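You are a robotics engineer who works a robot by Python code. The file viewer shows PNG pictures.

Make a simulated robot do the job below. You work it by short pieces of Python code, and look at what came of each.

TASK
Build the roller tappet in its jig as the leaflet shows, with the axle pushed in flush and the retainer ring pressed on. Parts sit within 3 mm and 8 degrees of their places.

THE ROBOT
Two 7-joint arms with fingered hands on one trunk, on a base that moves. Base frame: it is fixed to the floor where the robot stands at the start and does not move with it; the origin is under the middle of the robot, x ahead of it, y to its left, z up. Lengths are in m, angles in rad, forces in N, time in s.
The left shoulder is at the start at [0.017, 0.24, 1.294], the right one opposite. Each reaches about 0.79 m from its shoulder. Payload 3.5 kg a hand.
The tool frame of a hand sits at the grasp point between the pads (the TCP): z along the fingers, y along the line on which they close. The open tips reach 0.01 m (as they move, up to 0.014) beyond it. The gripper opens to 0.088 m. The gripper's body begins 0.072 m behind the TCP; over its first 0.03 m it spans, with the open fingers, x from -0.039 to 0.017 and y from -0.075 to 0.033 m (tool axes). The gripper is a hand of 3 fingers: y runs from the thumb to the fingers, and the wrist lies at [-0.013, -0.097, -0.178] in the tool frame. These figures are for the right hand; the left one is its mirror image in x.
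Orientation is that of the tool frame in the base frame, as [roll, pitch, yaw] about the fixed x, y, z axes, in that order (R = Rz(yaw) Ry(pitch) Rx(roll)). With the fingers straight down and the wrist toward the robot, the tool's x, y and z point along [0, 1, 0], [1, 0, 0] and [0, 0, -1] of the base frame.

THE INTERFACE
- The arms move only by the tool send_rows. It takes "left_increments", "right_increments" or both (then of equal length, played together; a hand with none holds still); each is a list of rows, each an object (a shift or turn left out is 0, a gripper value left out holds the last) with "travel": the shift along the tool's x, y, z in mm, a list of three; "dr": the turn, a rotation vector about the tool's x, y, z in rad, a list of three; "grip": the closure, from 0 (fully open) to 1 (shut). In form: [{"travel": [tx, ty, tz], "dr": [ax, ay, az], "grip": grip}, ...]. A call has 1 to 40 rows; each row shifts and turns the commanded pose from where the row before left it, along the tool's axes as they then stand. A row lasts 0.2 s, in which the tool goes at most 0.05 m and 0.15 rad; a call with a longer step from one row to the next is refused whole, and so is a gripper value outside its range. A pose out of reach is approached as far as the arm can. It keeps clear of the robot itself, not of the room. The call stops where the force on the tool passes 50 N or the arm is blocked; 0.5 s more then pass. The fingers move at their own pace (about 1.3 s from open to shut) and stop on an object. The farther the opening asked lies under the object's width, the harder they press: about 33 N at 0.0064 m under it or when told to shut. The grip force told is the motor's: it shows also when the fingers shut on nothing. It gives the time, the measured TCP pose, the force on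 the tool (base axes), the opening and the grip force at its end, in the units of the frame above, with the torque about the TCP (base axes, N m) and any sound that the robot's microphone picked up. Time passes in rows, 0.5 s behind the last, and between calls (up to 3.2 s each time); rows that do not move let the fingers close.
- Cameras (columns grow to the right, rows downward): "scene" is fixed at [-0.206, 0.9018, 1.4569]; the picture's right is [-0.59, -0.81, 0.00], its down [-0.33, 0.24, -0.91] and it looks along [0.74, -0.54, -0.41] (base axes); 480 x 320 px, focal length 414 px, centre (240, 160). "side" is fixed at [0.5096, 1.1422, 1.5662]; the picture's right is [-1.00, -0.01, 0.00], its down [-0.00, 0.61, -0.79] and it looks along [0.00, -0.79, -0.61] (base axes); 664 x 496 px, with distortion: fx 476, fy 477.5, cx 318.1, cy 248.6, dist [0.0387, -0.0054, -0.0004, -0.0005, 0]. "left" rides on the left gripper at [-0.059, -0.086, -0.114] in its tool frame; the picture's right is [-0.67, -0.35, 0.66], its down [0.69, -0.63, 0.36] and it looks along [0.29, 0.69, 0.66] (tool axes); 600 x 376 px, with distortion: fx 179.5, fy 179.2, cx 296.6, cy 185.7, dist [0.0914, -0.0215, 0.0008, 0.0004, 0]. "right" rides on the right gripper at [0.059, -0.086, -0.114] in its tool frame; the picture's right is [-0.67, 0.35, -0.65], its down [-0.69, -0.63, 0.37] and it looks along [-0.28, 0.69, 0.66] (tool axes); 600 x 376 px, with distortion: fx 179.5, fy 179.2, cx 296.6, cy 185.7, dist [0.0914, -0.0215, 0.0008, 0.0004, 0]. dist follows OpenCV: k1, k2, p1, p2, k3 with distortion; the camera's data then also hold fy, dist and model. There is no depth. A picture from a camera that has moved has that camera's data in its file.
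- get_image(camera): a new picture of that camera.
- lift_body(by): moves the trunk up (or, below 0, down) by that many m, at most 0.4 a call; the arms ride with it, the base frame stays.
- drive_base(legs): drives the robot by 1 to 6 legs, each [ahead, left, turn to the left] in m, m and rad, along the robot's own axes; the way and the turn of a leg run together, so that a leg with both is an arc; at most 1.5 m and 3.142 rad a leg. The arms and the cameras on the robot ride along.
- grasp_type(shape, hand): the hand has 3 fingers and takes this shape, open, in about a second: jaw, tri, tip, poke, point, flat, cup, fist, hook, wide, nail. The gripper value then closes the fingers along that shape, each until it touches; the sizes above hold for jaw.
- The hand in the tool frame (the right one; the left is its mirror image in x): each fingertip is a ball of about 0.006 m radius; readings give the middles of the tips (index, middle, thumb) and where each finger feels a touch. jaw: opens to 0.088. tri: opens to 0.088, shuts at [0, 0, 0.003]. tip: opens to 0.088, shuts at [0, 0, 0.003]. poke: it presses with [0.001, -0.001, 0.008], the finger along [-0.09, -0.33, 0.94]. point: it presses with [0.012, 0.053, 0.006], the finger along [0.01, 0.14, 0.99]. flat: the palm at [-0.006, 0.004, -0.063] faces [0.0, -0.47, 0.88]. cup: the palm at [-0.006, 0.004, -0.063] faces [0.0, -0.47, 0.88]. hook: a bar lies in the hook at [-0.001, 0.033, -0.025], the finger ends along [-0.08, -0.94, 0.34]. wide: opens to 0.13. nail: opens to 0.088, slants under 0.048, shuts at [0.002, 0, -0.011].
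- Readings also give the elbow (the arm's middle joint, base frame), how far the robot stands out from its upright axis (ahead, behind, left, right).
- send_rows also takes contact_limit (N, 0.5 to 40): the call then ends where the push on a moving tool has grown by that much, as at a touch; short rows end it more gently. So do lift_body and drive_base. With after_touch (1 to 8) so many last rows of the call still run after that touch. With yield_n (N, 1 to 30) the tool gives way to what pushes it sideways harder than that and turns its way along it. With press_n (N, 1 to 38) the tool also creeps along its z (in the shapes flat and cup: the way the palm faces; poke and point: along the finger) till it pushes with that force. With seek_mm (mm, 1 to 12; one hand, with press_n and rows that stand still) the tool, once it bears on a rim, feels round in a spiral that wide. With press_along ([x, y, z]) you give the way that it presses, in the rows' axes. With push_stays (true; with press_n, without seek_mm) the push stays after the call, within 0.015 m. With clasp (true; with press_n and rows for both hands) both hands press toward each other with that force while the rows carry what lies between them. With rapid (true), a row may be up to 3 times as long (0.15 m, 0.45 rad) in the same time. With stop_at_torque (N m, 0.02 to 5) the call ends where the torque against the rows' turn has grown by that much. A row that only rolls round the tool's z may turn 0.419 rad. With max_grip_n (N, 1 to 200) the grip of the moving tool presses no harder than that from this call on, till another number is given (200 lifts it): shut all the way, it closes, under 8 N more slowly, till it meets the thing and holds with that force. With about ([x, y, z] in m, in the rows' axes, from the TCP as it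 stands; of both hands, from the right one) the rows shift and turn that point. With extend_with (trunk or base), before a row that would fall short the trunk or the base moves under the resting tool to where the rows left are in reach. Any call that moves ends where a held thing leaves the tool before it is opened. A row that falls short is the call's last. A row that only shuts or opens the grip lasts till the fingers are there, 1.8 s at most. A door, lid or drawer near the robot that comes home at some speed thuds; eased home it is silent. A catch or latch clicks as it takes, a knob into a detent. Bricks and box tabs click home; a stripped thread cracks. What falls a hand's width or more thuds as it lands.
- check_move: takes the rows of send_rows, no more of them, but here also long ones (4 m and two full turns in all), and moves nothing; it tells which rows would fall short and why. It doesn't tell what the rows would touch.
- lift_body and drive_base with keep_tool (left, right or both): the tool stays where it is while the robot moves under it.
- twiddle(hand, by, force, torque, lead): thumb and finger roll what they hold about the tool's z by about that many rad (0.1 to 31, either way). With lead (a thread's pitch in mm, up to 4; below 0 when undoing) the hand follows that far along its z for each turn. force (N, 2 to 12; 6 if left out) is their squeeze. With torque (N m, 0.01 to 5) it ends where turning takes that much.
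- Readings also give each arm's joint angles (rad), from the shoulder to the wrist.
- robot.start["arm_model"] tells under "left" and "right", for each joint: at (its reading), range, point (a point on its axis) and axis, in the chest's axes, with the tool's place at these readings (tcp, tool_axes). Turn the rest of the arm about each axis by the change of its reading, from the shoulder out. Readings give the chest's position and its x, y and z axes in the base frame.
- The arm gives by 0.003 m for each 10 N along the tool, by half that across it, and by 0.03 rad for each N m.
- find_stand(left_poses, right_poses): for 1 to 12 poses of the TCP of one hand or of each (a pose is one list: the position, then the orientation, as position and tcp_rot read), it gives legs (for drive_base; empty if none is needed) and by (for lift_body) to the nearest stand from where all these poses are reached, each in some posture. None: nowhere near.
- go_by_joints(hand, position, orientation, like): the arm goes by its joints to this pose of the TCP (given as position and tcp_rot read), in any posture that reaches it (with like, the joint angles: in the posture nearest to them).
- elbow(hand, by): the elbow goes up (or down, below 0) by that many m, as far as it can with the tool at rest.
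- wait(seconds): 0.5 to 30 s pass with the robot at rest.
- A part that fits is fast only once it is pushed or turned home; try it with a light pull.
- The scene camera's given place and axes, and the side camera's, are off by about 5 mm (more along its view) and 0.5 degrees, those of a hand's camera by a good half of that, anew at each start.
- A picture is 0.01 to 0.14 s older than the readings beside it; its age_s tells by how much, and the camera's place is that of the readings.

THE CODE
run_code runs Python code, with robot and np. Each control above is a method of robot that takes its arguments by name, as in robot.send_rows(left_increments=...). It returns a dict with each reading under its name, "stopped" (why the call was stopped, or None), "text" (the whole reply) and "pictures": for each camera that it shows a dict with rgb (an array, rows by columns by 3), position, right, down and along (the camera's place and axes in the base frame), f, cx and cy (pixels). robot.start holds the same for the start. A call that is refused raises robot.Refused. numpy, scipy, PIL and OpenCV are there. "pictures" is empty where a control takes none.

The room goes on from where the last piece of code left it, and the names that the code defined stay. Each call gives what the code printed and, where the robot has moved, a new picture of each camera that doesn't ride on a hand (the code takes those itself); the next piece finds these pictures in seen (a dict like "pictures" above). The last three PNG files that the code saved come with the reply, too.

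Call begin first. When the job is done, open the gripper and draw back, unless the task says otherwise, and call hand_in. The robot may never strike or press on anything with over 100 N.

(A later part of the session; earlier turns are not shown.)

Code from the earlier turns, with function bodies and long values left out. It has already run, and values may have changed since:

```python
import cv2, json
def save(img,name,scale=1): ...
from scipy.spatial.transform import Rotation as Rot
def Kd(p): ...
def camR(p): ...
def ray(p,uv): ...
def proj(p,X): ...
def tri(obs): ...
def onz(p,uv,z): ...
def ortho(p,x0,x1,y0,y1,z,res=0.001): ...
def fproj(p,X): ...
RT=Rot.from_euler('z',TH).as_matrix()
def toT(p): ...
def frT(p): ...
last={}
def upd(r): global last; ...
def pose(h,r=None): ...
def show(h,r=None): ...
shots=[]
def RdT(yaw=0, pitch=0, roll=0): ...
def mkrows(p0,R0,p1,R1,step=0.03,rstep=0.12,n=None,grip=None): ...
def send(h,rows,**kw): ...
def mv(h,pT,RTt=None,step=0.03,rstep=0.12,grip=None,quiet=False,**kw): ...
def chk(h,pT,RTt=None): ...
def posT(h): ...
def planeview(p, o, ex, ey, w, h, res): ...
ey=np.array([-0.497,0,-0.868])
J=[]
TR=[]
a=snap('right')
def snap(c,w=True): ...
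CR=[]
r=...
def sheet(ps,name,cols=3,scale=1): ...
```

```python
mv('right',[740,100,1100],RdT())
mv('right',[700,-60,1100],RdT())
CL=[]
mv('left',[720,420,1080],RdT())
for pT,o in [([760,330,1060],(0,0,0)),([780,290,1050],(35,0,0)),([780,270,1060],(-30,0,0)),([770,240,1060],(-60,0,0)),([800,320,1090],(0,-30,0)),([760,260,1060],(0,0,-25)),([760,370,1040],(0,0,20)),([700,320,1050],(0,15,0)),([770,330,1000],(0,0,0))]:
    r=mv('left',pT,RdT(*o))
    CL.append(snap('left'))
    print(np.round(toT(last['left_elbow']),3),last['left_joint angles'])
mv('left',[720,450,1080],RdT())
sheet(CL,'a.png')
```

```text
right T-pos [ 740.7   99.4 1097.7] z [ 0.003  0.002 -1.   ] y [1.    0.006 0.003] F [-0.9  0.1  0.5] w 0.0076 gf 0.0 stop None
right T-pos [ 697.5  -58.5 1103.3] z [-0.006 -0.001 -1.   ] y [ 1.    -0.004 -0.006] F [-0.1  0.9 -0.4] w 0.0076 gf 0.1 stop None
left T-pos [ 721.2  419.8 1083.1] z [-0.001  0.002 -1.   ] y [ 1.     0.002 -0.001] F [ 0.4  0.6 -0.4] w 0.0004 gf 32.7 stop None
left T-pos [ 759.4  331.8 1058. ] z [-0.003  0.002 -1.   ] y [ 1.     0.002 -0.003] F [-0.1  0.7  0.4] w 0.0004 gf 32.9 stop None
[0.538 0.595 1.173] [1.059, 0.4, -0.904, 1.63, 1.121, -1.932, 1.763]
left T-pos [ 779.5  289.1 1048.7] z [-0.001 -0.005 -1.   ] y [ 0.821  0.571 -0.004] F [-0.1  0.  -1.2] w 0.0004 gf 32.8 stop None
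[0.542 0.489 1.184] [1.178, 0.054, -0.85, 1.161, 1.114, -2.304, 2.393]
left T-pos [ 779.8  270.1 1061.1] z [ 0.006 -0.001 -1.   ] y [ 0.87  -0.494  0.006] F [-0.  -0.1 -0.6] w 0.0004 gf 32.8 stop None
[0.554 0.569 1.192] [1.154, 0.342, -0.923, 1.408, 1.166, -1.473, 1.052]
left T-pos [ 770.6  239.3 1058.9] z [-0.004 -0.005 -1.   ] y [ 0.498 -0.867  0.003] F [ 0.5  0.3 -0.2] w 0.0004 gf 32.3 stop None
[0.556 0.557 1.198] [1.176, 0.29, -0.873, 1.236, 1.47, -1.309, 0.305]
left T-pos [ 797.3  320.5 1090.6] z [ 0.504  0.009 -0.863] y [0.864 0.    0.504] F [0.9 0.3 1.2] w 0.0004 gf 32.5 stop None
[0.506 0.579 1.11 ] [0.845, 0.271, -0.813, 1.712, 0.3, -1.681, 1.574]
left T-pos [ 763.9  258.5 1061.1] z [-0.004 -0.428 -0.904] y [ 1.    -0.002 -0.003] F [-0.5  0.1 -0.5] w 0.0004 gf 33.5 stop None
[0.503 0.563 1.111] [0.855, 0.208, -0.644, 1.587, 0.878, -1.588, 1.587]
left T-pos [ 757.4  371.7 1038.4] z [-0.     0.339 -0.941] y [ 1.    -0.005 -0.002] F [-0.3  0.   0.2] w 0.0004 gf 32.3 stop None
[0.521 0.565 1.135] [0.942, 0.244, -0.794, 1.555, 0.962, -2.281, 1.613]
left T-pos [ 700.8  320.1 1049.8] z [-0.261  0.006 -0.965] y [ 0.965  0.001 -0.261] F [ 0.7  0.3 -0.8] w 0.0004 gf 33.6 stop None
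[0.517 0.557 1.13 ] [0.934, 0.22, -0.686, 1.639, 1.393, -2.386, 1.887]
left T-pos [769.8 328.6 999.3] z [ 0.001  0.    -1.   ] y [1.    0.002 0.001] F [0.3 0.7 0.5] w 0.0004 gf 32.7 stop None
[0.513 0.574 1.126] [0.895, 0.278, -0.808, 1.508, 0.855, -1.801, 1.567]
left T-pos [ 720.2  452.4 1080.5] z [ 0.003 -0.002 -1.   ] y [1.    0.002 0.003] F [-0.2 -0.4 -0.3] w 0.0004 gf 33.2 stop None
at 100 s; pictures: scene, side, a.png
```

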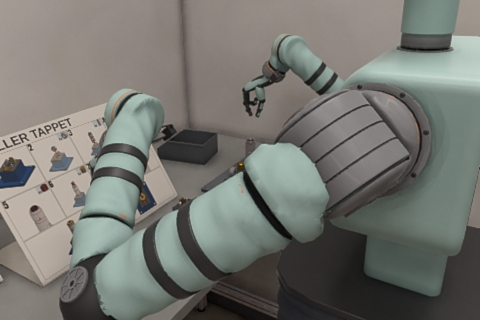

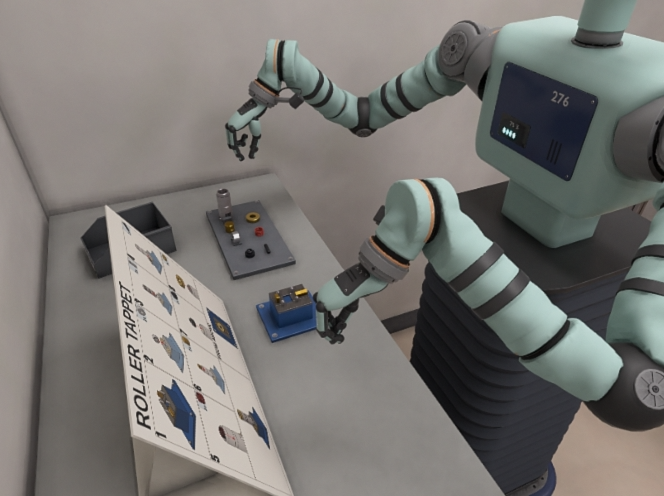

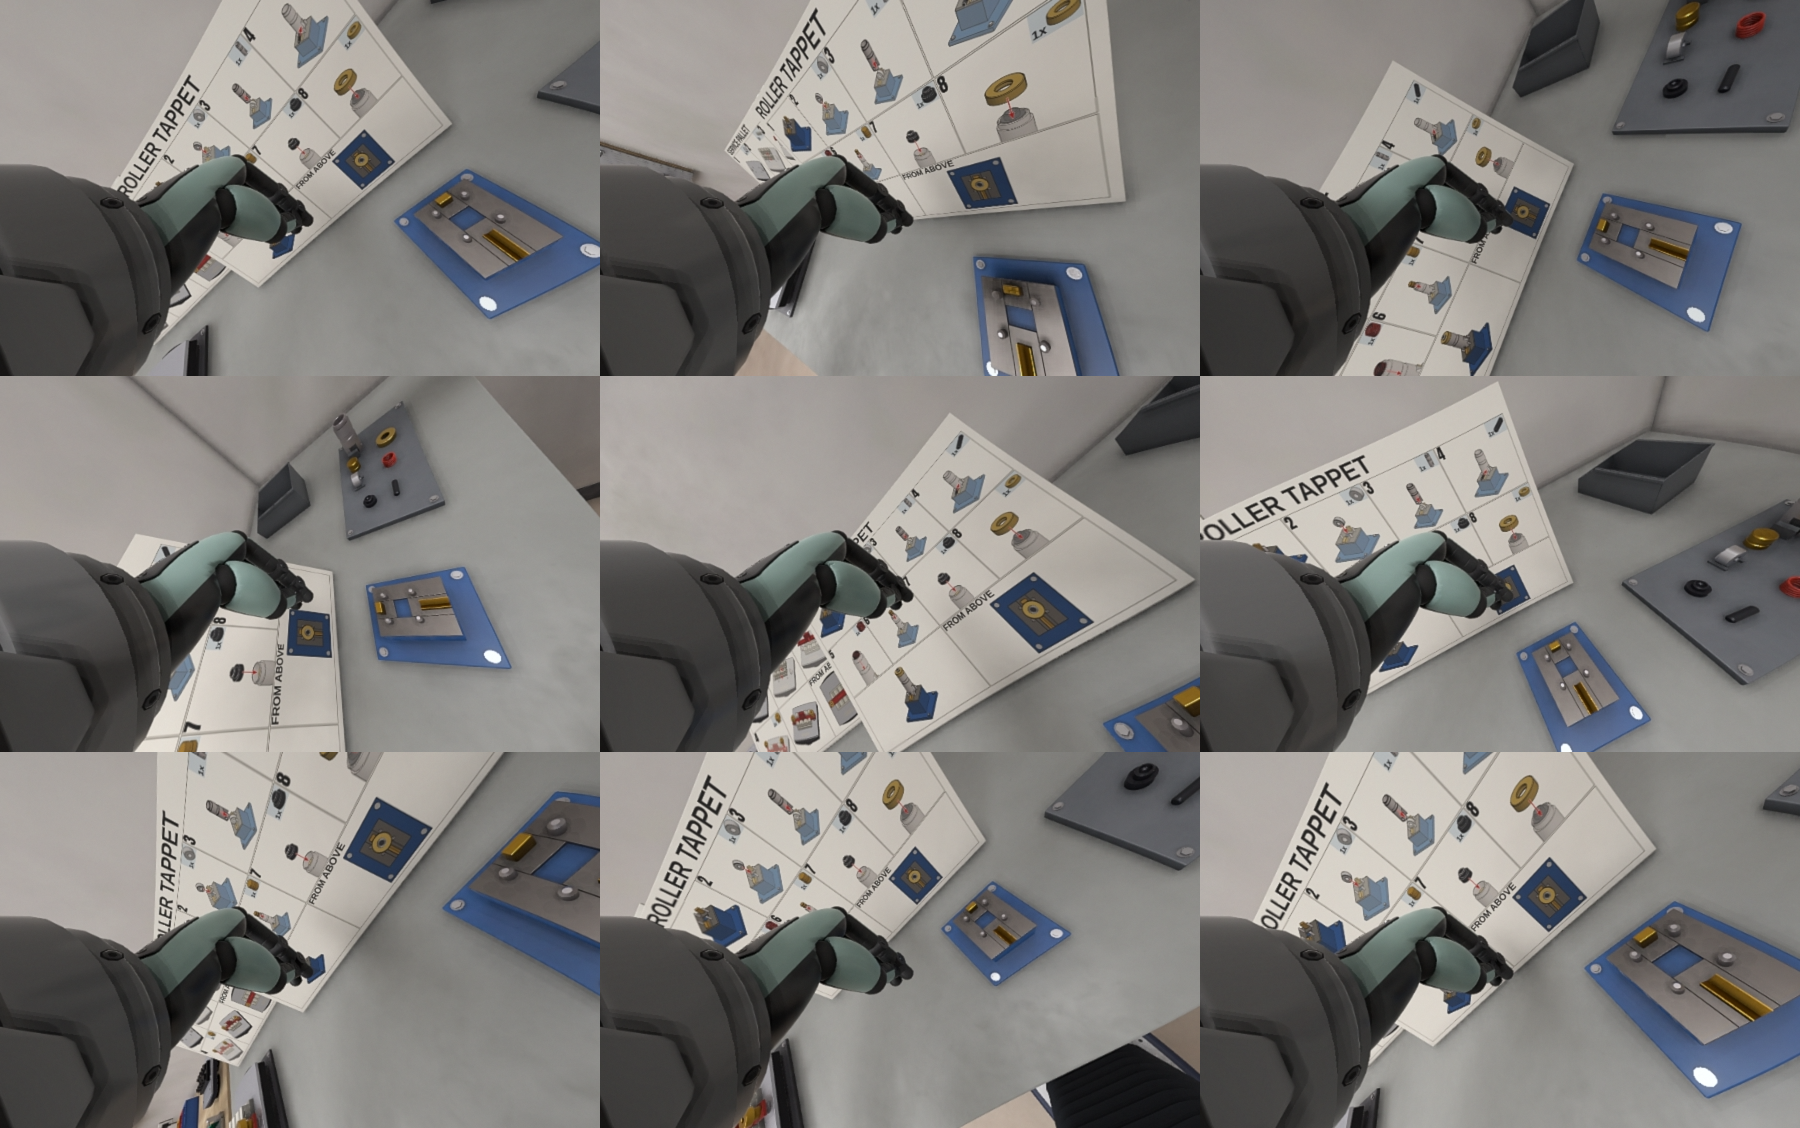

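```python
from scipy.optimize import least_squares
HE={'left':np.zeros(6),'right':np.zeros(6),'side':np.zeros(6),'scene':np.zeros(6)}  # camera-frame rotvec(rad), shift (mm)
def camT(p,he=None,own=True):
    if own and 'fix' in p: return p['fix']
    he=HE[p['cam']] if he is None else he
    R=RT.T@camR(p); o=toT(p['position'])*1000
    return o+R@he[3:], R@Rot.from_rotvec(he[:3]).as_matrix()
def pj(p,X,cam=None):
    o,R=cam if cam is not None else camT(p)
    K,d=Kd(p); Xc=(np.atleast_2d(np.array(X,float))-o)@R
    x=Xc[:,0]/Xc[:,2];y=Xc[:,1]/Xc[:,2];r2=x*x+y*y
    rad=1+d[0]*r2+d[1]*r2**2+d[4]*r2**3
    xd=x*rad+2*d[2]*x*y+d[3]*(r2+2*x*x); yd=y*rad+d[2]*(r2+2*y*y)+2*d[3]*x*y
    uv=np.stack([K[0,0]*xd+K[0,2],K[1,1]*yd+K[1,2]],1)
    uv[(Xc[:,2]<=1)|(r2>4.6)]=-100
    return uv
def ry(p,uv):
    K,d=Kd(p);o,R=camT(p)
    xy=cv2.undistortPointsIter(np.array([[uv]],float),K,d,None,None,(cv2.TERM_CRITERIA_COUNT|cv2.TERM_CRITERIA_EPS,200,1e-9))[0,0]
    v=R@np.array([xy[0],xy[1],1]); return o,v/np.linalg.norm(v)
def tr(obs):
    A=np.zeros((3,3));b=np.zeros(3)
    for p,uv in obs:
        o,v=ry(p,uv); M=np.eye(3)-np.outer(v,v); A+=M;b+=M@o
    X=np.linalg.solve(A,b)
    return np.round(X,2),[np.round(pj(p,X)[0]-uv,1) for p,uv in obs]
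def oz(p,uv,z):
    o,v=ry(p,uv); return o+v*(z-o[2])/v[2]
def h2(x,y): return ((x+.5)/2-.5,(y+.5)/2-.5)
def pv(p,o,ex,ey,w,h,res,mask=False):
    a=np.arange(int(round(w*res)))/res;b=np.arange(int(round(h*res)))/res
    A,B=np.meshgrid(a,b)
    X=np.array(o)+A.reshape(-1,1)*np.array(ex)+B.reshape(-1,1)*np.array(ey)
    uv=pj(p,X).reshape(A.shape+(2,)).astype(np.float32)
    im=cv2.remap(np.ascontiguousarray(p['rgb']),uv[...,0],uv[...,1],cv2.INTER_CUBIC)
    if mask: return im,cv2.remap(MASK[p['cam']],uv[...,0],uv[...,1],cv2.INTER_NEAREST)
    return im
m=np.zeros((376,600),np.uint8);m[3:-3,3:-3]=1
ml=m.copy();cv2.fillPoly(ml,[np.array([(0,158),(60,165),(130,188),(195,158),(240,148),(300,195),(320,220),(300,250),(230,245),(180,300),(140,376),(0,376)],np.int32)],0)
MASK={'left':ml,'right':np.ascontiguousarray(ml[:,::-1])}
cv2.fillPoly(MASK['right'],[np.array([(268,225),(290,195),(320,200),(320,255),(270,245)],np.int32)],0)
pk={'NL':[(926,512),(988,536),(852,310)],'FL':[(803,405),(800,380),(725,239)],'NR':[(1060,434),None,(1039,160)],
 'pFR':[(899,385),(941,345),(836,178)],'pNR':[(927,402),(988,368),(866,187)],'pFL':[(864,410),(888,383),(793,218)],'pNL':[(891,429),(928,411),None],
 'sNL':[(934,564),(996,609),(870,404)],'sFL':[(789,423),(780,407),(721,290)],'sNR':[(1123,462),None,(1120,229)],'bNL':[(938,589),(1003,650),(874,435)],'bFL':[(771,423),(759,408),(705,297)]}
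for k,v in pk.items(): print(k,tr([(p,h2(*uv)) for p,uv in zip(J,v) if uv]))
sheet([pv(p,[972,565,1163],[0,-1,0],ey,425,300,1.4) for p in CR],'a.png')
```

```text
NL (array([680.9 , 265.44, 949.12]), [array([-0.3,  0. ]), array([ 1.9, -0.2]), array([-1. ,  0.5])])
FL (array([747.99, 265.69, 947.16]), [array([0.3, 0.1]), array([-0.5, -0.1]), array([ 0.1, -0. ])])
NR (array([680.72, 211.82, 949.8 ]), [array([1.1, 0.1]), array([-1.6,  0.5])])
pFR (array([727.5 , 228.96, 947.76]), [array([0.5, 0.3]), array([-0.3, -0.5]), array([-0.3,  0.2])])
pNR (array([714.66, 228.52, 947.59]), [array([0.4, 0.5]), array([-0.9, -0.6]), array([ 0.2, -0.1])])
pFL (array([726.7 , 247.95, 949.34]), [array([0.5, 0.2]), array([ 0. , -0.4]), array([-0.7,  0.4])])
pNL (array([716.23, 246.28, 937.79]), [array([0.3, 0.4]), array([-0.5, -0.5])])
sNL (array([667.69, 279.07, 910.13]), [array([0.5, 0.1]), array([-0.4, -0. ]), array([-0.4,  0. ])])
sFL (array([760.25, 279.04, 909.82]), [array([ 0. , -0.2]), array([0.2, 0.2]), array([-0.2,  0.1])])
sNR (array([667.98, 197.92, 909.1 ]), [array([0.3, 0. ]), array([-0.4,  0.1])])
bNL (array([659.51, 286.36, 906.99]), [array([0.6, 0.6]), array([-0.3, -0.7]), array([-0.5, -0.1])])
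bFL (array([769.21, 287.2 , 905.22]), [array([ 0.5, -0.3]), array([-0.1,  0.2]), array([-0.4,  0.2])])
at 100 s; pictures: a.png
```

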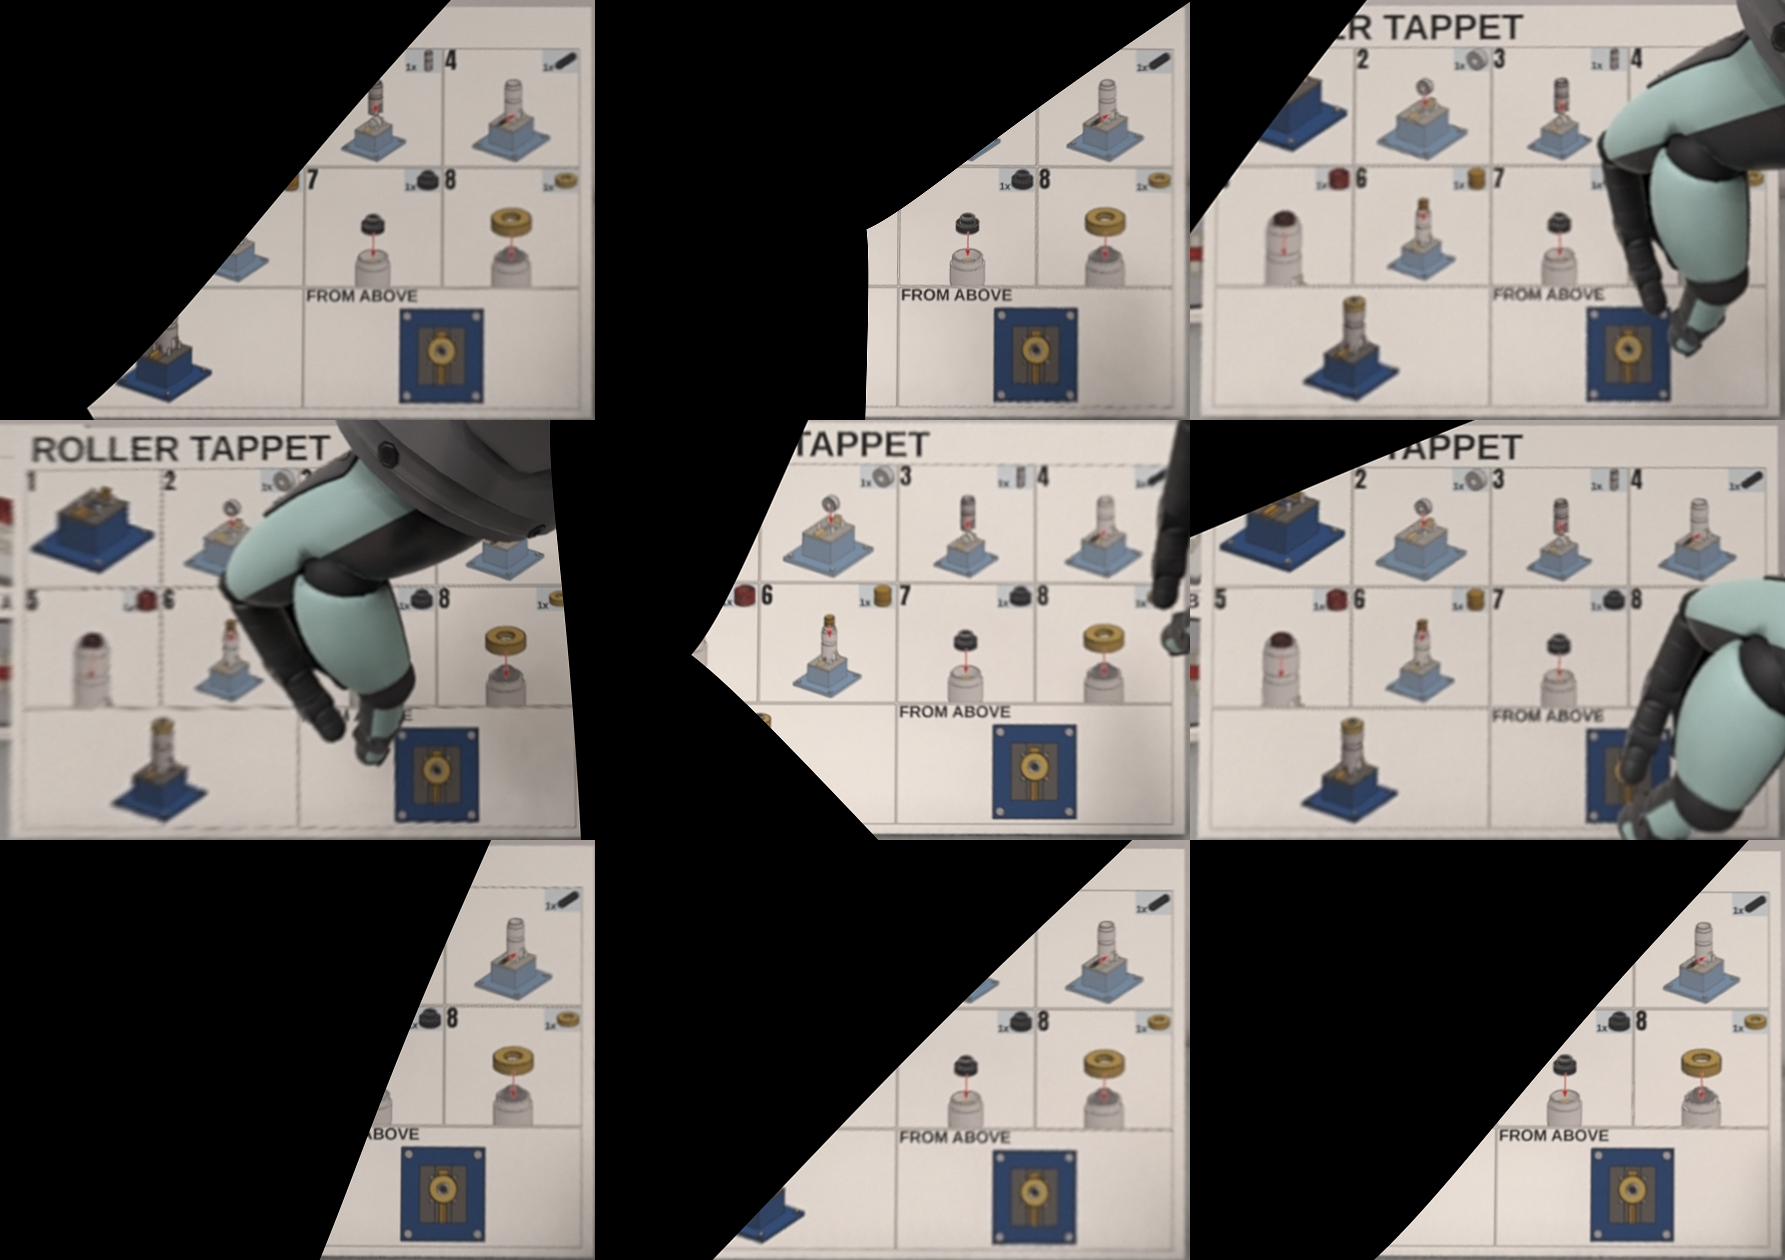

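```python
def gray(im): return cv2.cvtColor(im,cv2.COLOR_RGB2GRAY).astype(np.float32)
def patch(p,X,ex,ey_,s,res):
    o=np.array(X)-s*np.array(ex)-s*np.array(ey_)
    im,mk=pv(p,o,ex,ey_,2*s+1/res,2*s+1/res,res,mask=True)
    return im.astype(np.float32),mk
def match(f,q,margin=6,res=3):
    t,mk=patch(f['ref'],f['Xr'](),f['ex'],f['ey'],f['s'],res)
    if mk.min()==0: return None
    im,mk=patch(q,f['X'],f['ex'],f['ey'],f['s']+margin,res)
    k=int(margin*res*0.7)
    if mk[k:-k,k:-k].min()==0: return None
    t=cv2.GaussianBlur(t,(0,0),1.0);im=cv2.GaussianBlur(im,(0,0),1.0)
    c=cv2.matchTemplate(im,t,cv2.TM_CCOEFF_NORMED)
    _,mx,_,(x,y)=cv2.minMaxLoc(c)
    if x in(0,c.shape[1]-1) or y in(0,c.shape[0]-1): return None
    dx=0.5*(c[y,x-1]-c[y,x+1])/(c[y,x-1]-2*c[y,x]+c[y,x+1]);dy=0.5*(c[y-1,x]-c[y+1,x])/(c[y-1,x]-2*c[y,x]+c[y+1,x])
    off=np.array([(x+dx)/res-margin,(y+dy)/res-margin])
    return pj(q,f['X']+off[0]*f['ex']+off[1]*f['ey'])[0],mx
def mkfeat(ref,X,ex,ey_,s,name=''):
    f={'ref':ref,'X':np.array(X,float),'ex':np.array(ex,float),'ey':np.array(ey_,float),'s':s,'uv':pj(ref,X)[0],'name':name}
    def Xr(f=f):
        o,v=ry(f['ref'],f['uv']); n=np.cross(f['ex'],f['ey']); return o+v*((f['X']-o)@n)/(v@n)
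    f['Xr']=Xr; return f
for i,p in enumerate(shots): p['id']=i
FE=[];LO=np.array([972,565,1163.]);LX=np.array([0,-1.,0]);used=[]
for ref in [shots[4],shots[3],shots[2],CL[4]]:
    im,mk=pv(ref,LO,LX,ey,425,300,2,mask=True)
    mk=cv2.erode(mk,np.ones((45,45),np.uint8)); mk[:20]=0;mk[-24:]=0;mk[:,:24]=0;mk[:,-24:]=0
    cs=cv2.goodFeaturesToTrack(cv2.GaussianBlur(gray(im),(0,0),2),80,0.03,30,mask=mk,blockSize=11)[:,0]/2
    for c in cs:
        if all(np.linalg.norm(c-u)>15 for u in used):
            used.append(c);FE.append(mkfeat(ref,LO+c[0]*LX+c[1]*ey,LX,ey,9,'leaf'))
nl=len(FE)
EX=np.array([0,-1.,0]);EY=np.array([-1.,0,0])
for nm,X,s in [('sNL',[667.7,279,909.5],7),('sFL',[760.3,279,909.5],7),('sNR',[668,198,909.5],7),('NL',[681,265.5,948.5],5),('FL',[748,265.5,948.5],5),('NR',[681,212,948.5],5),('FR',[748,212,948.5],5),('pk',[721,238,948.5],11)]:
    FE.append(mkfeat(CL[0] if nm!='sNR' else J[0],X,EX,EY,s,nm))
VIEWS=[p for p in shots if p['cam'] in('left','right') and p['id']>=2]
print(len(FE),len(VIEWS))
def matchall(thr=0.85,margin=6):
    O=[]
    for i,f in enumerate(FE):
        o=[]
        for j,q in enumerate(VIEWS):
            if q is f['ref']: o.append((i,j,f['uv'],1.0));continue
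            m=match(f,q,margin)
            if m and m[1]>thr: o.append((i,j,m[0],m[1]))
        if len(o)>=3: O+=o
    return O
import time;t0=time.time()
O=matchall();print(len(O),time.time()-t0,np.bincount([o[1] for o in O]))
```

```text
108 27
823 15.97095012664795 [24 64 58 58 45 39  0  0  0  1  1 24 37  4 27  0  0  1 56 61 45 11 67 47 47 59 47]
at 100 s; pictures: none, as the robot has not moved
```

```python
from scipy.sparse import lil_matrix
def BA(O,free=False,sp=1.0,sr=0.003):
    fi=sorted(set(o[0] for o in O)); fm={f:i for i,f in enumerate(fi)}
    nv=len(VIEWS); 
    x0=np.concatenate([HE['left']*[1000,1000,1000,1,1,1],HE['right']*[1000,1000,1000,1,1,1],np.zeros(6*nv),np.concatenate([FE[f]['X'] for f in fi])])
    byv=[[k for k,o in enumerate(O) if o[1]==j] for j in range(nv)]
    uvs=np.array([o[2] for o in O]); fidx=np.array([fm[o[0]] for o in O])
    sc=np.array([1e-3]*3+[1]*3)
    def cams(x):
        out=[]
        for j,p in enumerate(VIEWS):
            he=(x[:6] if p['cam']=='left' else x[6:12])*sc
            o,R=camT(p,he,own=False); d=x[12+6*j:18+6*j]*sc
            tcp=o+R@np.array([0.0,27.6,152])
            dR=Rot.from_rotvec(d[:3]).as_matrix()
            out.append((tcp+dR@(o-tcp)+d[3:],dR@R))
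        return out
    def res(x):
        X=x[12+6*nv:].reshape(-1,3); r=np.zeros((len(O),2))
        for j,c in enumerate(cams(x)):
            if byv[j]: r[byv[j]]=pj(VIEWS[j],X[fidx[byv[j]]],c)-uvs[byv[j]]
        d=x[12:12+6*nv].reshape(-1,6)
        r=r/0.25; r=r/(1+(r/2.5)**2)**0.25
        return np.concatenate([r.ravel(),(d/([sr*1000]*3+[sp]*3)).ravel(),x[:12]/([8]*3+[4]*3+[8]*3+[4]*3)])
    Sp=lil_matrix((2*len(O)+6*nv+12,len(x0)),dtype=int)
    for k,o in enumerate(O):
        Sp[2*k:2*k+2,:12]=1;Sp[2*k:2*k+2,12+6*o[1]:18+6*o[1]]=1;Sp[2*k:2*k+2,12+6*nv+3*fm[o[0]]:15+6*nv+3*fm[o[0]]]=1
    for k in range(6*nv): Sp[2*len(O)+k,12+k]=1
    for k in range(12): Sp[2*len(O)+6*nv+k,k]=1
    from scipy.optimize._numdiff import approx_derivative,group_columns
    Sp=Sp.tocsr();g=group_columns(Sp)
    x=x0.copy()
    for it in range(12):
        Jm=approx_derivative(res,x,method='2-point',abs_step=1e-4,sparsity=(Sp,g)); r=res(x)
        H=(Jm.T@Jm).toarray(); dx=-np.linalg.solve(H+1e-3*np.eye(len(x)),Jm.T@r)
        st=1.0
        while st>0.01 and (res(x+st*dx)**2).sum()>(r**2).sum(): st/=2
        x+=st*dx
        if np.abs(st*dx).max()<0.005: break
    cov=np.linalg.inv(H+1e-3*np.eye(len(x)))
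    HE['left']=x[:6]*sc;HE['right']=x[6:12]*sc
    for j,c in enumerate(cams(x)):
        if len(byv[j])>=8: VIEWS[j]['fix']=c
        else: VIEWS[j].pop('fix',None)
    for f in fi: FE[f]['X']=x[12+6*nv+3*fm[f]:15+6*nv+3*fm[f]].copy()
    r=res(x)[:2*len(O)]*0.25
    print('rms px',r.std(),'HE',x[:12].round(2),'sd',np.sqrt(np.diag(cov)[:12]).round(2))
    return x[12:12+6*nv].reshape(-1,6)
O=matchall(0.8,10);print(len(O),np.bincount([o[1] for o in O]))
d=BA(O);print(d.round(1))
```

```text
1242 [53 62 58 62 56 51 39  0  0 44 35 58 47 58 63  6 44 30 59 65 46 20 68 52 48 64 54]
rms px 0.5447969853027966 HE [ 1.9   0.07 -3.6   3.29 -1.36 -4.63  6.28  6.29 -0.5  -1.79  3.3  -3.6 ] sd [1.84 1.7  1.78 0.73 0.65 0.71 1.93 1.8  1.84 0.75 0.71 0.73]
[[ 0.1  0.9 -0.2 -0.9 -2.2  0.2]
 [ 1.2  0.4  2.4  0.1 -1.   0.3]
 [-1.2  0.   1.3 -0.7  0.   1.1]
 [ 0.6 -0.3  0.6  0.1  0.4 -0.1]
 [-0.1 -0.7 -0.2  0.6  0.2 -0.4]
 [-1.6  0.4 -0.2  0.3  0.6 -0.9]
 [-0.4 -0.9  0.4  0.3 -0.8  0.2]
 [ 0.   0.   0.   0.   0.   0. ]
 [ 0.   0.   0.   0.   0.   0. ]
 [ 0.5  1.1  1.2 -1.  -0.4  0.3]
 [-1.1 -2.4 -5.2  1.   0.2 -0.9]
 [-0.   0.7  0.2  0.1 -0.3 -0.1]
 [ 0.8  1.9  1.   0.3  2.9  2.1]
 [-2.1 -2.4 -2.9  0.6  1.  -1. ]
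 [ 2.4  1.9  0.9  1.6  1.3  0.6]
 [-2.6  0.7  1.5  0.2 -0.7 -1.2]
 [-1.1  1.  -0.6 -1.8 -1.5  1. ]
 [ 1.2 -0.8  3.6 -2.8 -1.   0.5]
 [-1.6 -2.2 -0.3  0.   0.  -0.2]
 [ 1.6  1.9  0.6 -0.  -1.2  0.6]
 [-1.   1.   0.7  1.1 -0.2 -1.2]
 [ 3.   0.5 -1.3  0.1  0.5  0.5]
 [ 1.7 -0.   0.7 -1.3  0.1 -0.7]
 [ 0.4 -0.4 -0.   0.5  1.4 -0.1]
 [-1.5  1.5 -1.3  0.9 -0.1 -0.3]
 [-0.2 -0.9 -0.6  0.1 -0.3  0.7]
 [-0.4 -2.5 -0.6  0.4  1.1 -0.8]]
at 100 s; pictures: none, as the robot has not moved
```

```python
def prune(O,th=0.7):
    O2=[o for o in O if np.linalg.norm(pj(VIEWS[o[1]],FE[o[0]]['X'])[0]-o[2])<th]
    c=np.bincount([o[0] for o in O2],minlength=len(FE))
    return [o for o in O2 if c[o[0]]>=3]
LP=np.array([FE[i]['X'] for i in set(o[0] for o in O) if i<nl]);c0=np.median(LP,0)
n=np.linalg.svd(LP-LP.mean(0))[2][2];print(n,((LP-LP.mean(0))@n).std())
O=matchall(0.88,3);print(len(O))
d=BA(O);O=prune(O,1.0);d=BA(O);O=prune(O,0.6);d=BA(O);print(len(O));print(d.round(1))
for f in FE[nl:]: print(f['name'],f['X'].round(2),sum(FE[o[0]] is f for o in O))
ims=[pv(p,[800,110,908],EX,EY,290,170,3) for p in [TR[0],TR[1],CR[7],CL[3]]]
sheet(ims,'a.png',2)
ims=[pv(p,[775,295,948.5],EX,EY,110,120,5) for p in [CL[0],CL[8],CL[3],CR[8],CR[0],CR[2]]]
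sheet(ims,'b.png',3)
```

```text
[ 0.8642  0.0019 -0.5032] 0.10974462440038489
1030
rms px 0.057661135966958814 HE [ 2.87  0.54 -4.2   3.32 -1.29 -6.42  4.33  5.14 -0.85 -0.63 -0.33 -5.58] sd [1.97 1.75 1.92 0.78 0.68 0.79 2.22 2.26 2.24 0.86 0.84 0.85]
rms px 0.057661128243951476 HE [ 2.87  0.54 -4.2   3.32 -1.29 -6.42  4.33  5.14 -0.85 -0.63 -0.33 -5.58] sd [1.97 1.75 1.92 0.78 0.68 0.79 2.22 2.26 2.24 0.86 0.84 0.85]
rms px 0.054239478618770744 HE [ 2.86  0.54 -4.2   3.34 -1.29 -6.41  4.34  5.14 -0.84 -0.65 -0.32 -5.56] sd [1.97 1.75 1.92 0.78 0.68 0.79 2.22 2.26 2.24 0.86 0.84 0.85]
1028
[[-0.4  1.1 -1.3 -0.5 -1.2  0.1]
 [ 1.4 -0.2  2.5  0.3 -0.7  0.4]
 [-0.7 -0.4  1.6 -0.4 -0.2  1.2]
 [ 0.6  0.2  0.8 -0.2  0.3  0.1]
 [ 0.  -0.6 -0.1  0.5  0.1 -0.7]
 [-1.3  0.9 -0.2 -0.2  0.7 -1.2]
 [ 0.   0.   0.   0.   0.   0. ]
 [ 0.   0.   0.   0.   0.   0. ]
 [ 0.   0.   0.   0.   0.   0. ]
 [ 0.   0.   0.   0.   0.   0. ]
 [-0.7  0.4  0.4 -0.9  0.3  0.9]
 [ 0.   0.   0.   0.   0.   0. ]
 [ 1.9  0.3  0.8  0.5  0.1  0.1]
 [-1.  -0.3 -1.1 -0.1  0.1 -0.1]
 [ 0.8  1.  -0.1  0.5  0.9 -0.3]
 [ 0.   0.   0.   0.   0.   0. ]
 [ 0.   0.   0.   0.   0.   0. ]
 [ 0.   0.   0.   0.   0.   0. ]
 [-1.6 -1.8 -0.3 -0.1  0.  -0.1]
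 [ 1.1  2.3  0.9 -0.4 -1.1  0.6]
 [-0.8  0.7  0.8  1.2 -1.  -1. ]
 [ 0.4  0.2 -2.1  0.2  0.1  0.6]
 [ 1.2 -0.3  0.6 -1.1  0.1  0. ]
 [ 0.6  0.1 -0.1  0.4  0.8 -0.1]
 [-1.2  1.6 -0.8  0.7  0.2 -0.2]
 [-0.  -0.5 -0.6 -0.5 -0.4  0.6]
 [-0.3 -2.3 -0.5  0.4  1.  -1. ]]
sNL [663.77 272.83 908.93] 10
sFL [757.23 272.9  909.65] 16
sNR [664.05 191.23 908.63] 5
NL [677.   259.45 948.71] 10
FL [746.57 259.05 942.54] 8
NR [677.05 204.97 947.85] 6
FR [755.91 196.5  916.07] 5
pk [717.45 231.58 949.04] 10
at 100 s; pictures: a.png, b.png
```

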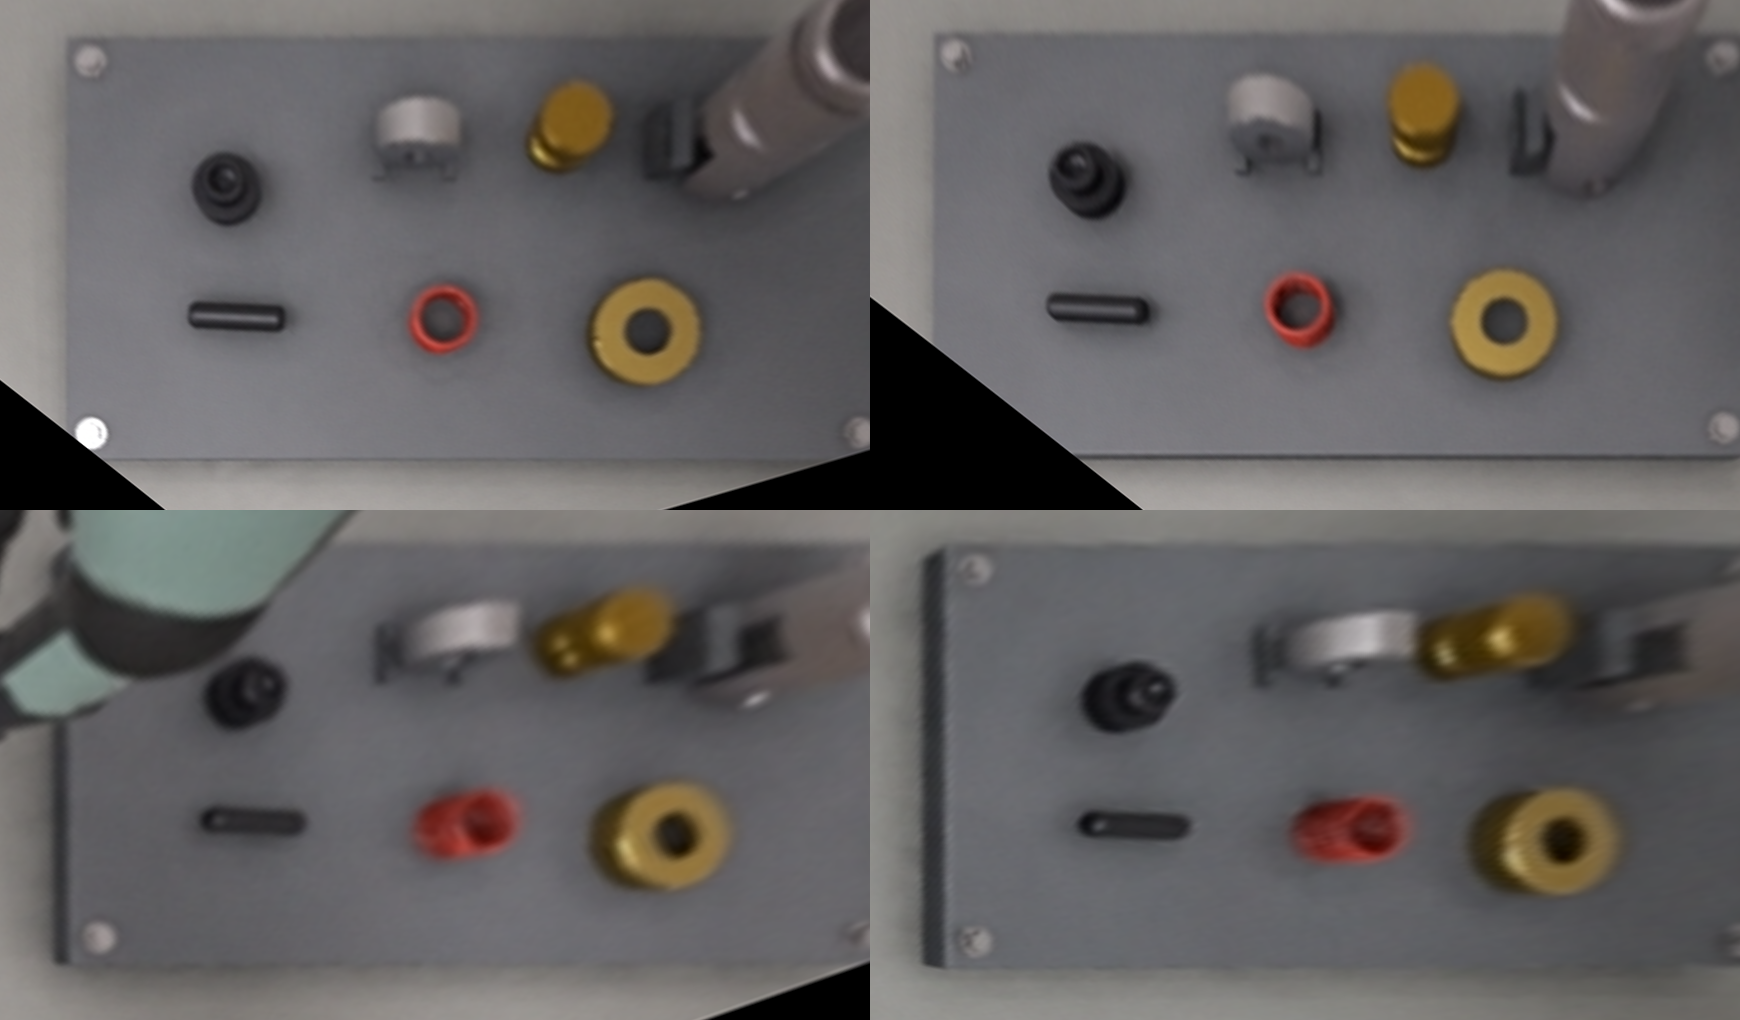

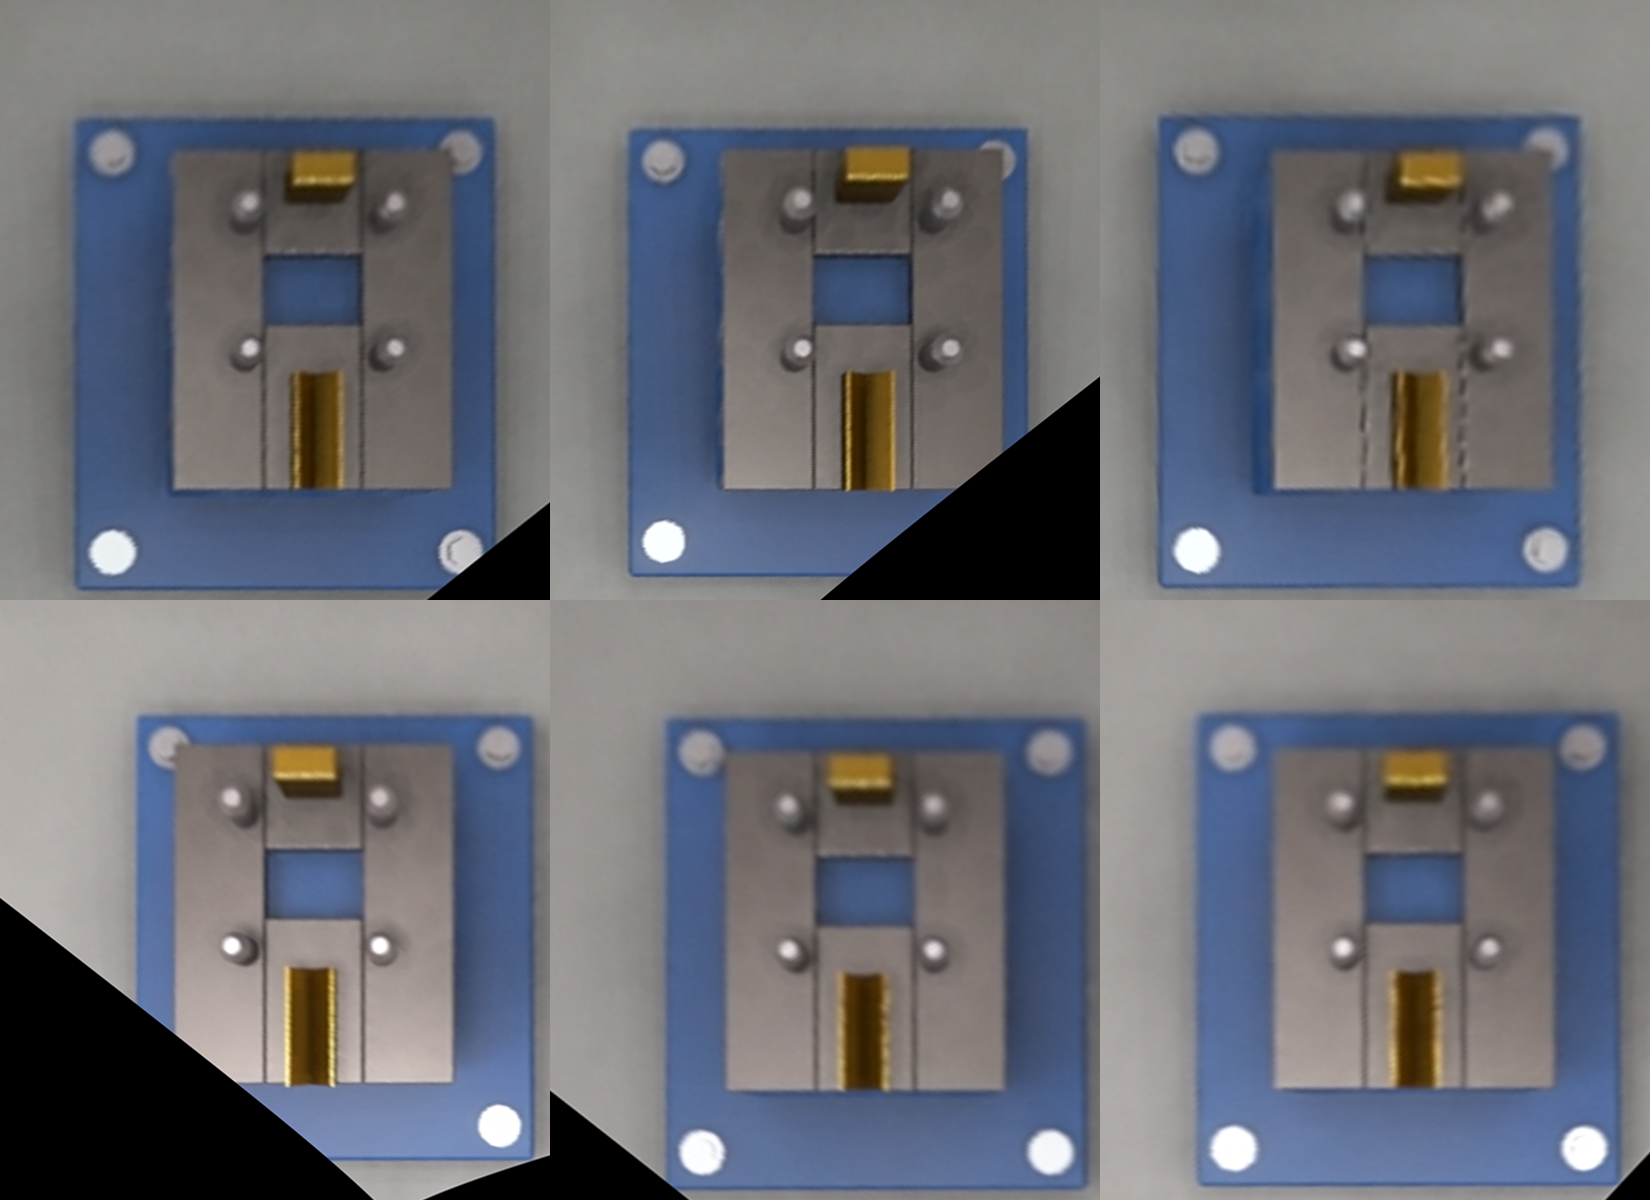

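```python
FE=[f for f in FE if f['name'] not in('FL','FR')]
for f in FE[:nl]:
    # keep leaflet points on their plane
    pass
# tray features
for nm,(x,y),ref in [('tFL',(90,60),TR[0]),('tNL',(99,938-510),CR[7]),('tNR',(1722-870,427),TR[1])]:
    X=oz(ref,pj(ref,np.array([800,110,908])+x/3*EX+y/3*EY)[0],911)
    FE.append(mkfeat(ref,X,EX,EY,6,nm));print(nm,X)
def robust_match(thr,margin):
    O=matchall(thr,margin)
    return O
O=matchall(0.88,5);print(len(O),np.bincount([o[1] for o in O]))
d=BA(O);O=prune(O,0.8);d=BA(O)
O=matchall(0.88,3);O=prune(O,0.8);d=BA(O);O=prune(O,0.4);d=BA(O);print(len(O),np.bincount([o[1] for o in O]));print(d.round(1))
for f in FE[nl:]: print(f['name'],f['X'].round(2),sum(FE[o[0]] is f for o in O))
```

```text
tFL [778.5643  79.0962 911.    ]
tNL [657.2147  78.7754 911.    ]
tNR [ 657.108  -172.8367  911.    ]
1350 [55 65 58 64 57 52 56  3  1 52 39 68 56 65 70 32 46 34 58 66 46 21 67 52 47 64 56]
rms px 0.05369560576156042 HE [ 4.05  0.39 -3.31  3.47 -1.12 -6.37  5.2   6.61  0.38 -0.95 -0.02 -5.81] sd [1.7  1.58 1.59 0.71 0.63 0.7  1.72 1.63 1.56 0.73 0.66 0.71]
rms px 0.05370757588129737 HE [ 4.27  0.53 -3.02  3.44 -1.12 -6.36  4.89  6.79  0.72 -0.96 -0.07 -5.79] sd [1.72 1.59 1.66 0.71 0.63 0.7  1.76 1.65 1.65 0.73 0.66 0.71]
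rms px 0.053182661423174855 HE [ 4.25  0.57 -3.06  3.43 -1.11 -6.35  4.88  6.78  0.67 -0.96 -0.08 -5.78] sd [1.72 1.59 1.66 0.71 0.63 0.7  1.76 1.66 1.65 0.74 0.66 0.71]
rms px 0.05259747483618275 HE [ 4.23  0.63 -3.15  3.41 -1.14 -6.33  4.78  6.87  0.54 -0.96 -0.11 -5.73] sd [1.75 1.6  1.72 0.72 0.64 0.7  1.8  1.69 1.74 0.74 0.67 0.72]
1358 [55 66 59 67 58 53 55  0  0 52 39 68 56 66 70 31 46 36 58 66 47 21 68 52 47 66 56]
[[-0.2  1.  -1.5 -0.2 -1.3  0.2]
 [ 1.4 -0.1  2.2  0.4 -0.8  0.5]
 [-1.1 -0.3  1.1 -0.5 -0.3  1.3]
 [ 0.7  0.   0.9 -0.2  0.4  0. ]
 [ 0.2 -0.8  0.   0.6  0.1 -0.7]
 [-1.2  0.7 -0.1 -0.1  0.8 -1.3]
 [ 0.9 -2.6  0.4  1.1 -0.5  0.4]
 [ 0.   0.   0.   0.   0.   0. ]
 [ 0.   0.   0.   0.   0.   0. ]
 [ 1.1 -0.5  0.6  0.2  0.4  0.2]
 [-0.5  1.3 -1.9 -1.   0.4  0.8]
 [-0.6 -0.4 -0.7 -0.1  0.2 -0.7]
 [ 0.5  0.1  0.2  0.6  0.2 -0.1]
 [-0.6  1.   0.2 -0.1 -0.2 -0.1]
 [ 0.9  1.2  0.1  0.7  0.9 -0.5]
 [-0.8 -0.3  1.3  0.5  0.1 -0.6]
 [-1.8  0.9 -1.4 -0.9 -0.4  0.5]
 [ 0.9 -0.8  2.1 -1.1  0.3  0.7]
 [-1.4 -1.8 -0.1 -0.1 -0.  -0.1]
 [ 1.1  2.1  0.8 -0.5 -1.2  0.6]
 [-0.7  0.7  0.7  1.1 -0.9 -1. ]
 [ 0.8  0.7 -1.9  0.2  0.2  0.6]
 [ 0.2 -0.3 -0.1 -1.2  0.1 -0. ]
 [ 0.6  0.6 -0.5  0.2  0.8 -0.1]
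 [-1.   1.  -0.7  0.7  0.1 -0.2]
 [ 0.6 -0.5 -0.5 -0.5 -0.4  0.6]
 [-0.1 -2.5 -0.4  0.4  1.  -1. ]]
sNL [663.9  272.95 908.72] 13
sFL [757.29 272.91 909.54] 20
sNR [664.04 191.36 908.52] 8
NL [677.08 259.52 948.45] 11
NR [677.   205.17 948.05] 10
pk [717.49 231.61 948.86] 15
tFL [777.54  78.77 914.1 ] 0
tNL [655.87  79.55 914.13] 4
tNR [ 657.11 -172.84  911.  ] 0
at 100 s; pictures: none, as the robot has not moved
```

```python
TV=[]
for pT,o in [([780,-60,1040],(0,0,0)),([770,-20,975],(0,0,0)),([720,-20,975],(0,-15,0)),([720,-20,1030],(0,0,0)),([740,-170,1030],(0,0,0)),([670,-170,1000],(0,-20,0)),([670,-100,980],(0,-30,0))]:
    r=mv('right',pT,RdT(*o),step=0.02)
    TV.append(snap('right'))
    print(np.round(toT(last['right_elbow']),3),last['right_joint angles'])
mv('right',[680,-80,1080],RdT())
sheet(TV[:4],'a.png',2,1.5);sheet(TV[4:],'b.png',2,1.5)
```

```text
right T-pos [ 780.   -59.3 1039.3] z [-0.002 -0.003 -1.   ] y [ 1.    -0.    -0.002] F [-0.  -0.9 -0.9] w 0.0076 gf 0.0 stop None
[ 0.422 -0.091  1.101] [0.496, 0.644, 0.044, 1.618, 1.114, -1.737, 0.67]
right T-pos [772.3 -20.2 974.8] z [ 0.001 -0.003 -1.   ] y [ 1.    -0.002  0.001] F [ 0.5 -0.4  0.3] w 0.0076 gf 0.0 stop None
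[ 0.401 -0.068  1.068] [0.408, 0.55, -0.045, 1.628, 0.935, -1.583, 0.665]
right T-pos [718.5 -19.6 975.3] z [ 0.258  0.006 -0.966] y [0.966 0.001 0.258] F [ 0.2 -0.2  0. ] w 0.0076 gf 0.1 stop None
[ 0.308 -0.08   1.038] [0.093, 0.539, 0.007, 1.946, 0.738, -1.265, 0.593]
right T-pos [ 718.7  -21.9 1030.7] z [ 0.003 -0.005 -1.   ] y [1.    0.003 0.003] F [-1.  -0.6 -0.1] w 0.0076 gf 0.1 stop None
[ 0.372 -0.095  1.069] [0.321, 0.62, 0.03, 1.927, 1.122, -1.852, 0.852]
right T-pos [ 740.  -170.6 1027. ] z [-0.     0.003 -1.   ] y [ 1.    -0.002 -0.   ] F [ 0.7  0.3 -0.1] w 0.0076 gf 0.0 stop None
[ 0.378 -0.13   1.108] [0.347, 0.78, 0.232, 1.522, 1.265, -1.628, 0.391]
right T-pos [ 671.9 -169.1 1003.8] z [ 0.34   0.    -0.941] y [ 0.941 -0.002  0.34 ] F [-1.1  0.  -0.4] w 0.0076 gf 0.1 stop None
[ 0.257 -0.102  1.047] [-0.063, 0.578, 0.456, 1.861, 1.159, -1.189, 0.082]
right T-pos [669.5 -97.4 979.7] z [ 0.499 -0.005 -0.867] y [0.867 0.001 0.499] F [-0.2  1.1  0.6] w 0.0076 gf 0.0 stop None
[ 0.229 -0.033  1.012] [-0.147, 0.321, 0.379, 1.988, 0.944, -0.929, -0.08]
right T-pos [ 680.4  -82.1 1080.8] z [ 0.005 -0.    -1.   ] y [ 1.    -0.002  0.005] F [ 0.2 -0.1  0.7] w 0.0076 gf 0.1 stop None
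at 114 s; pictures: scene, side, a.png, b.png
```

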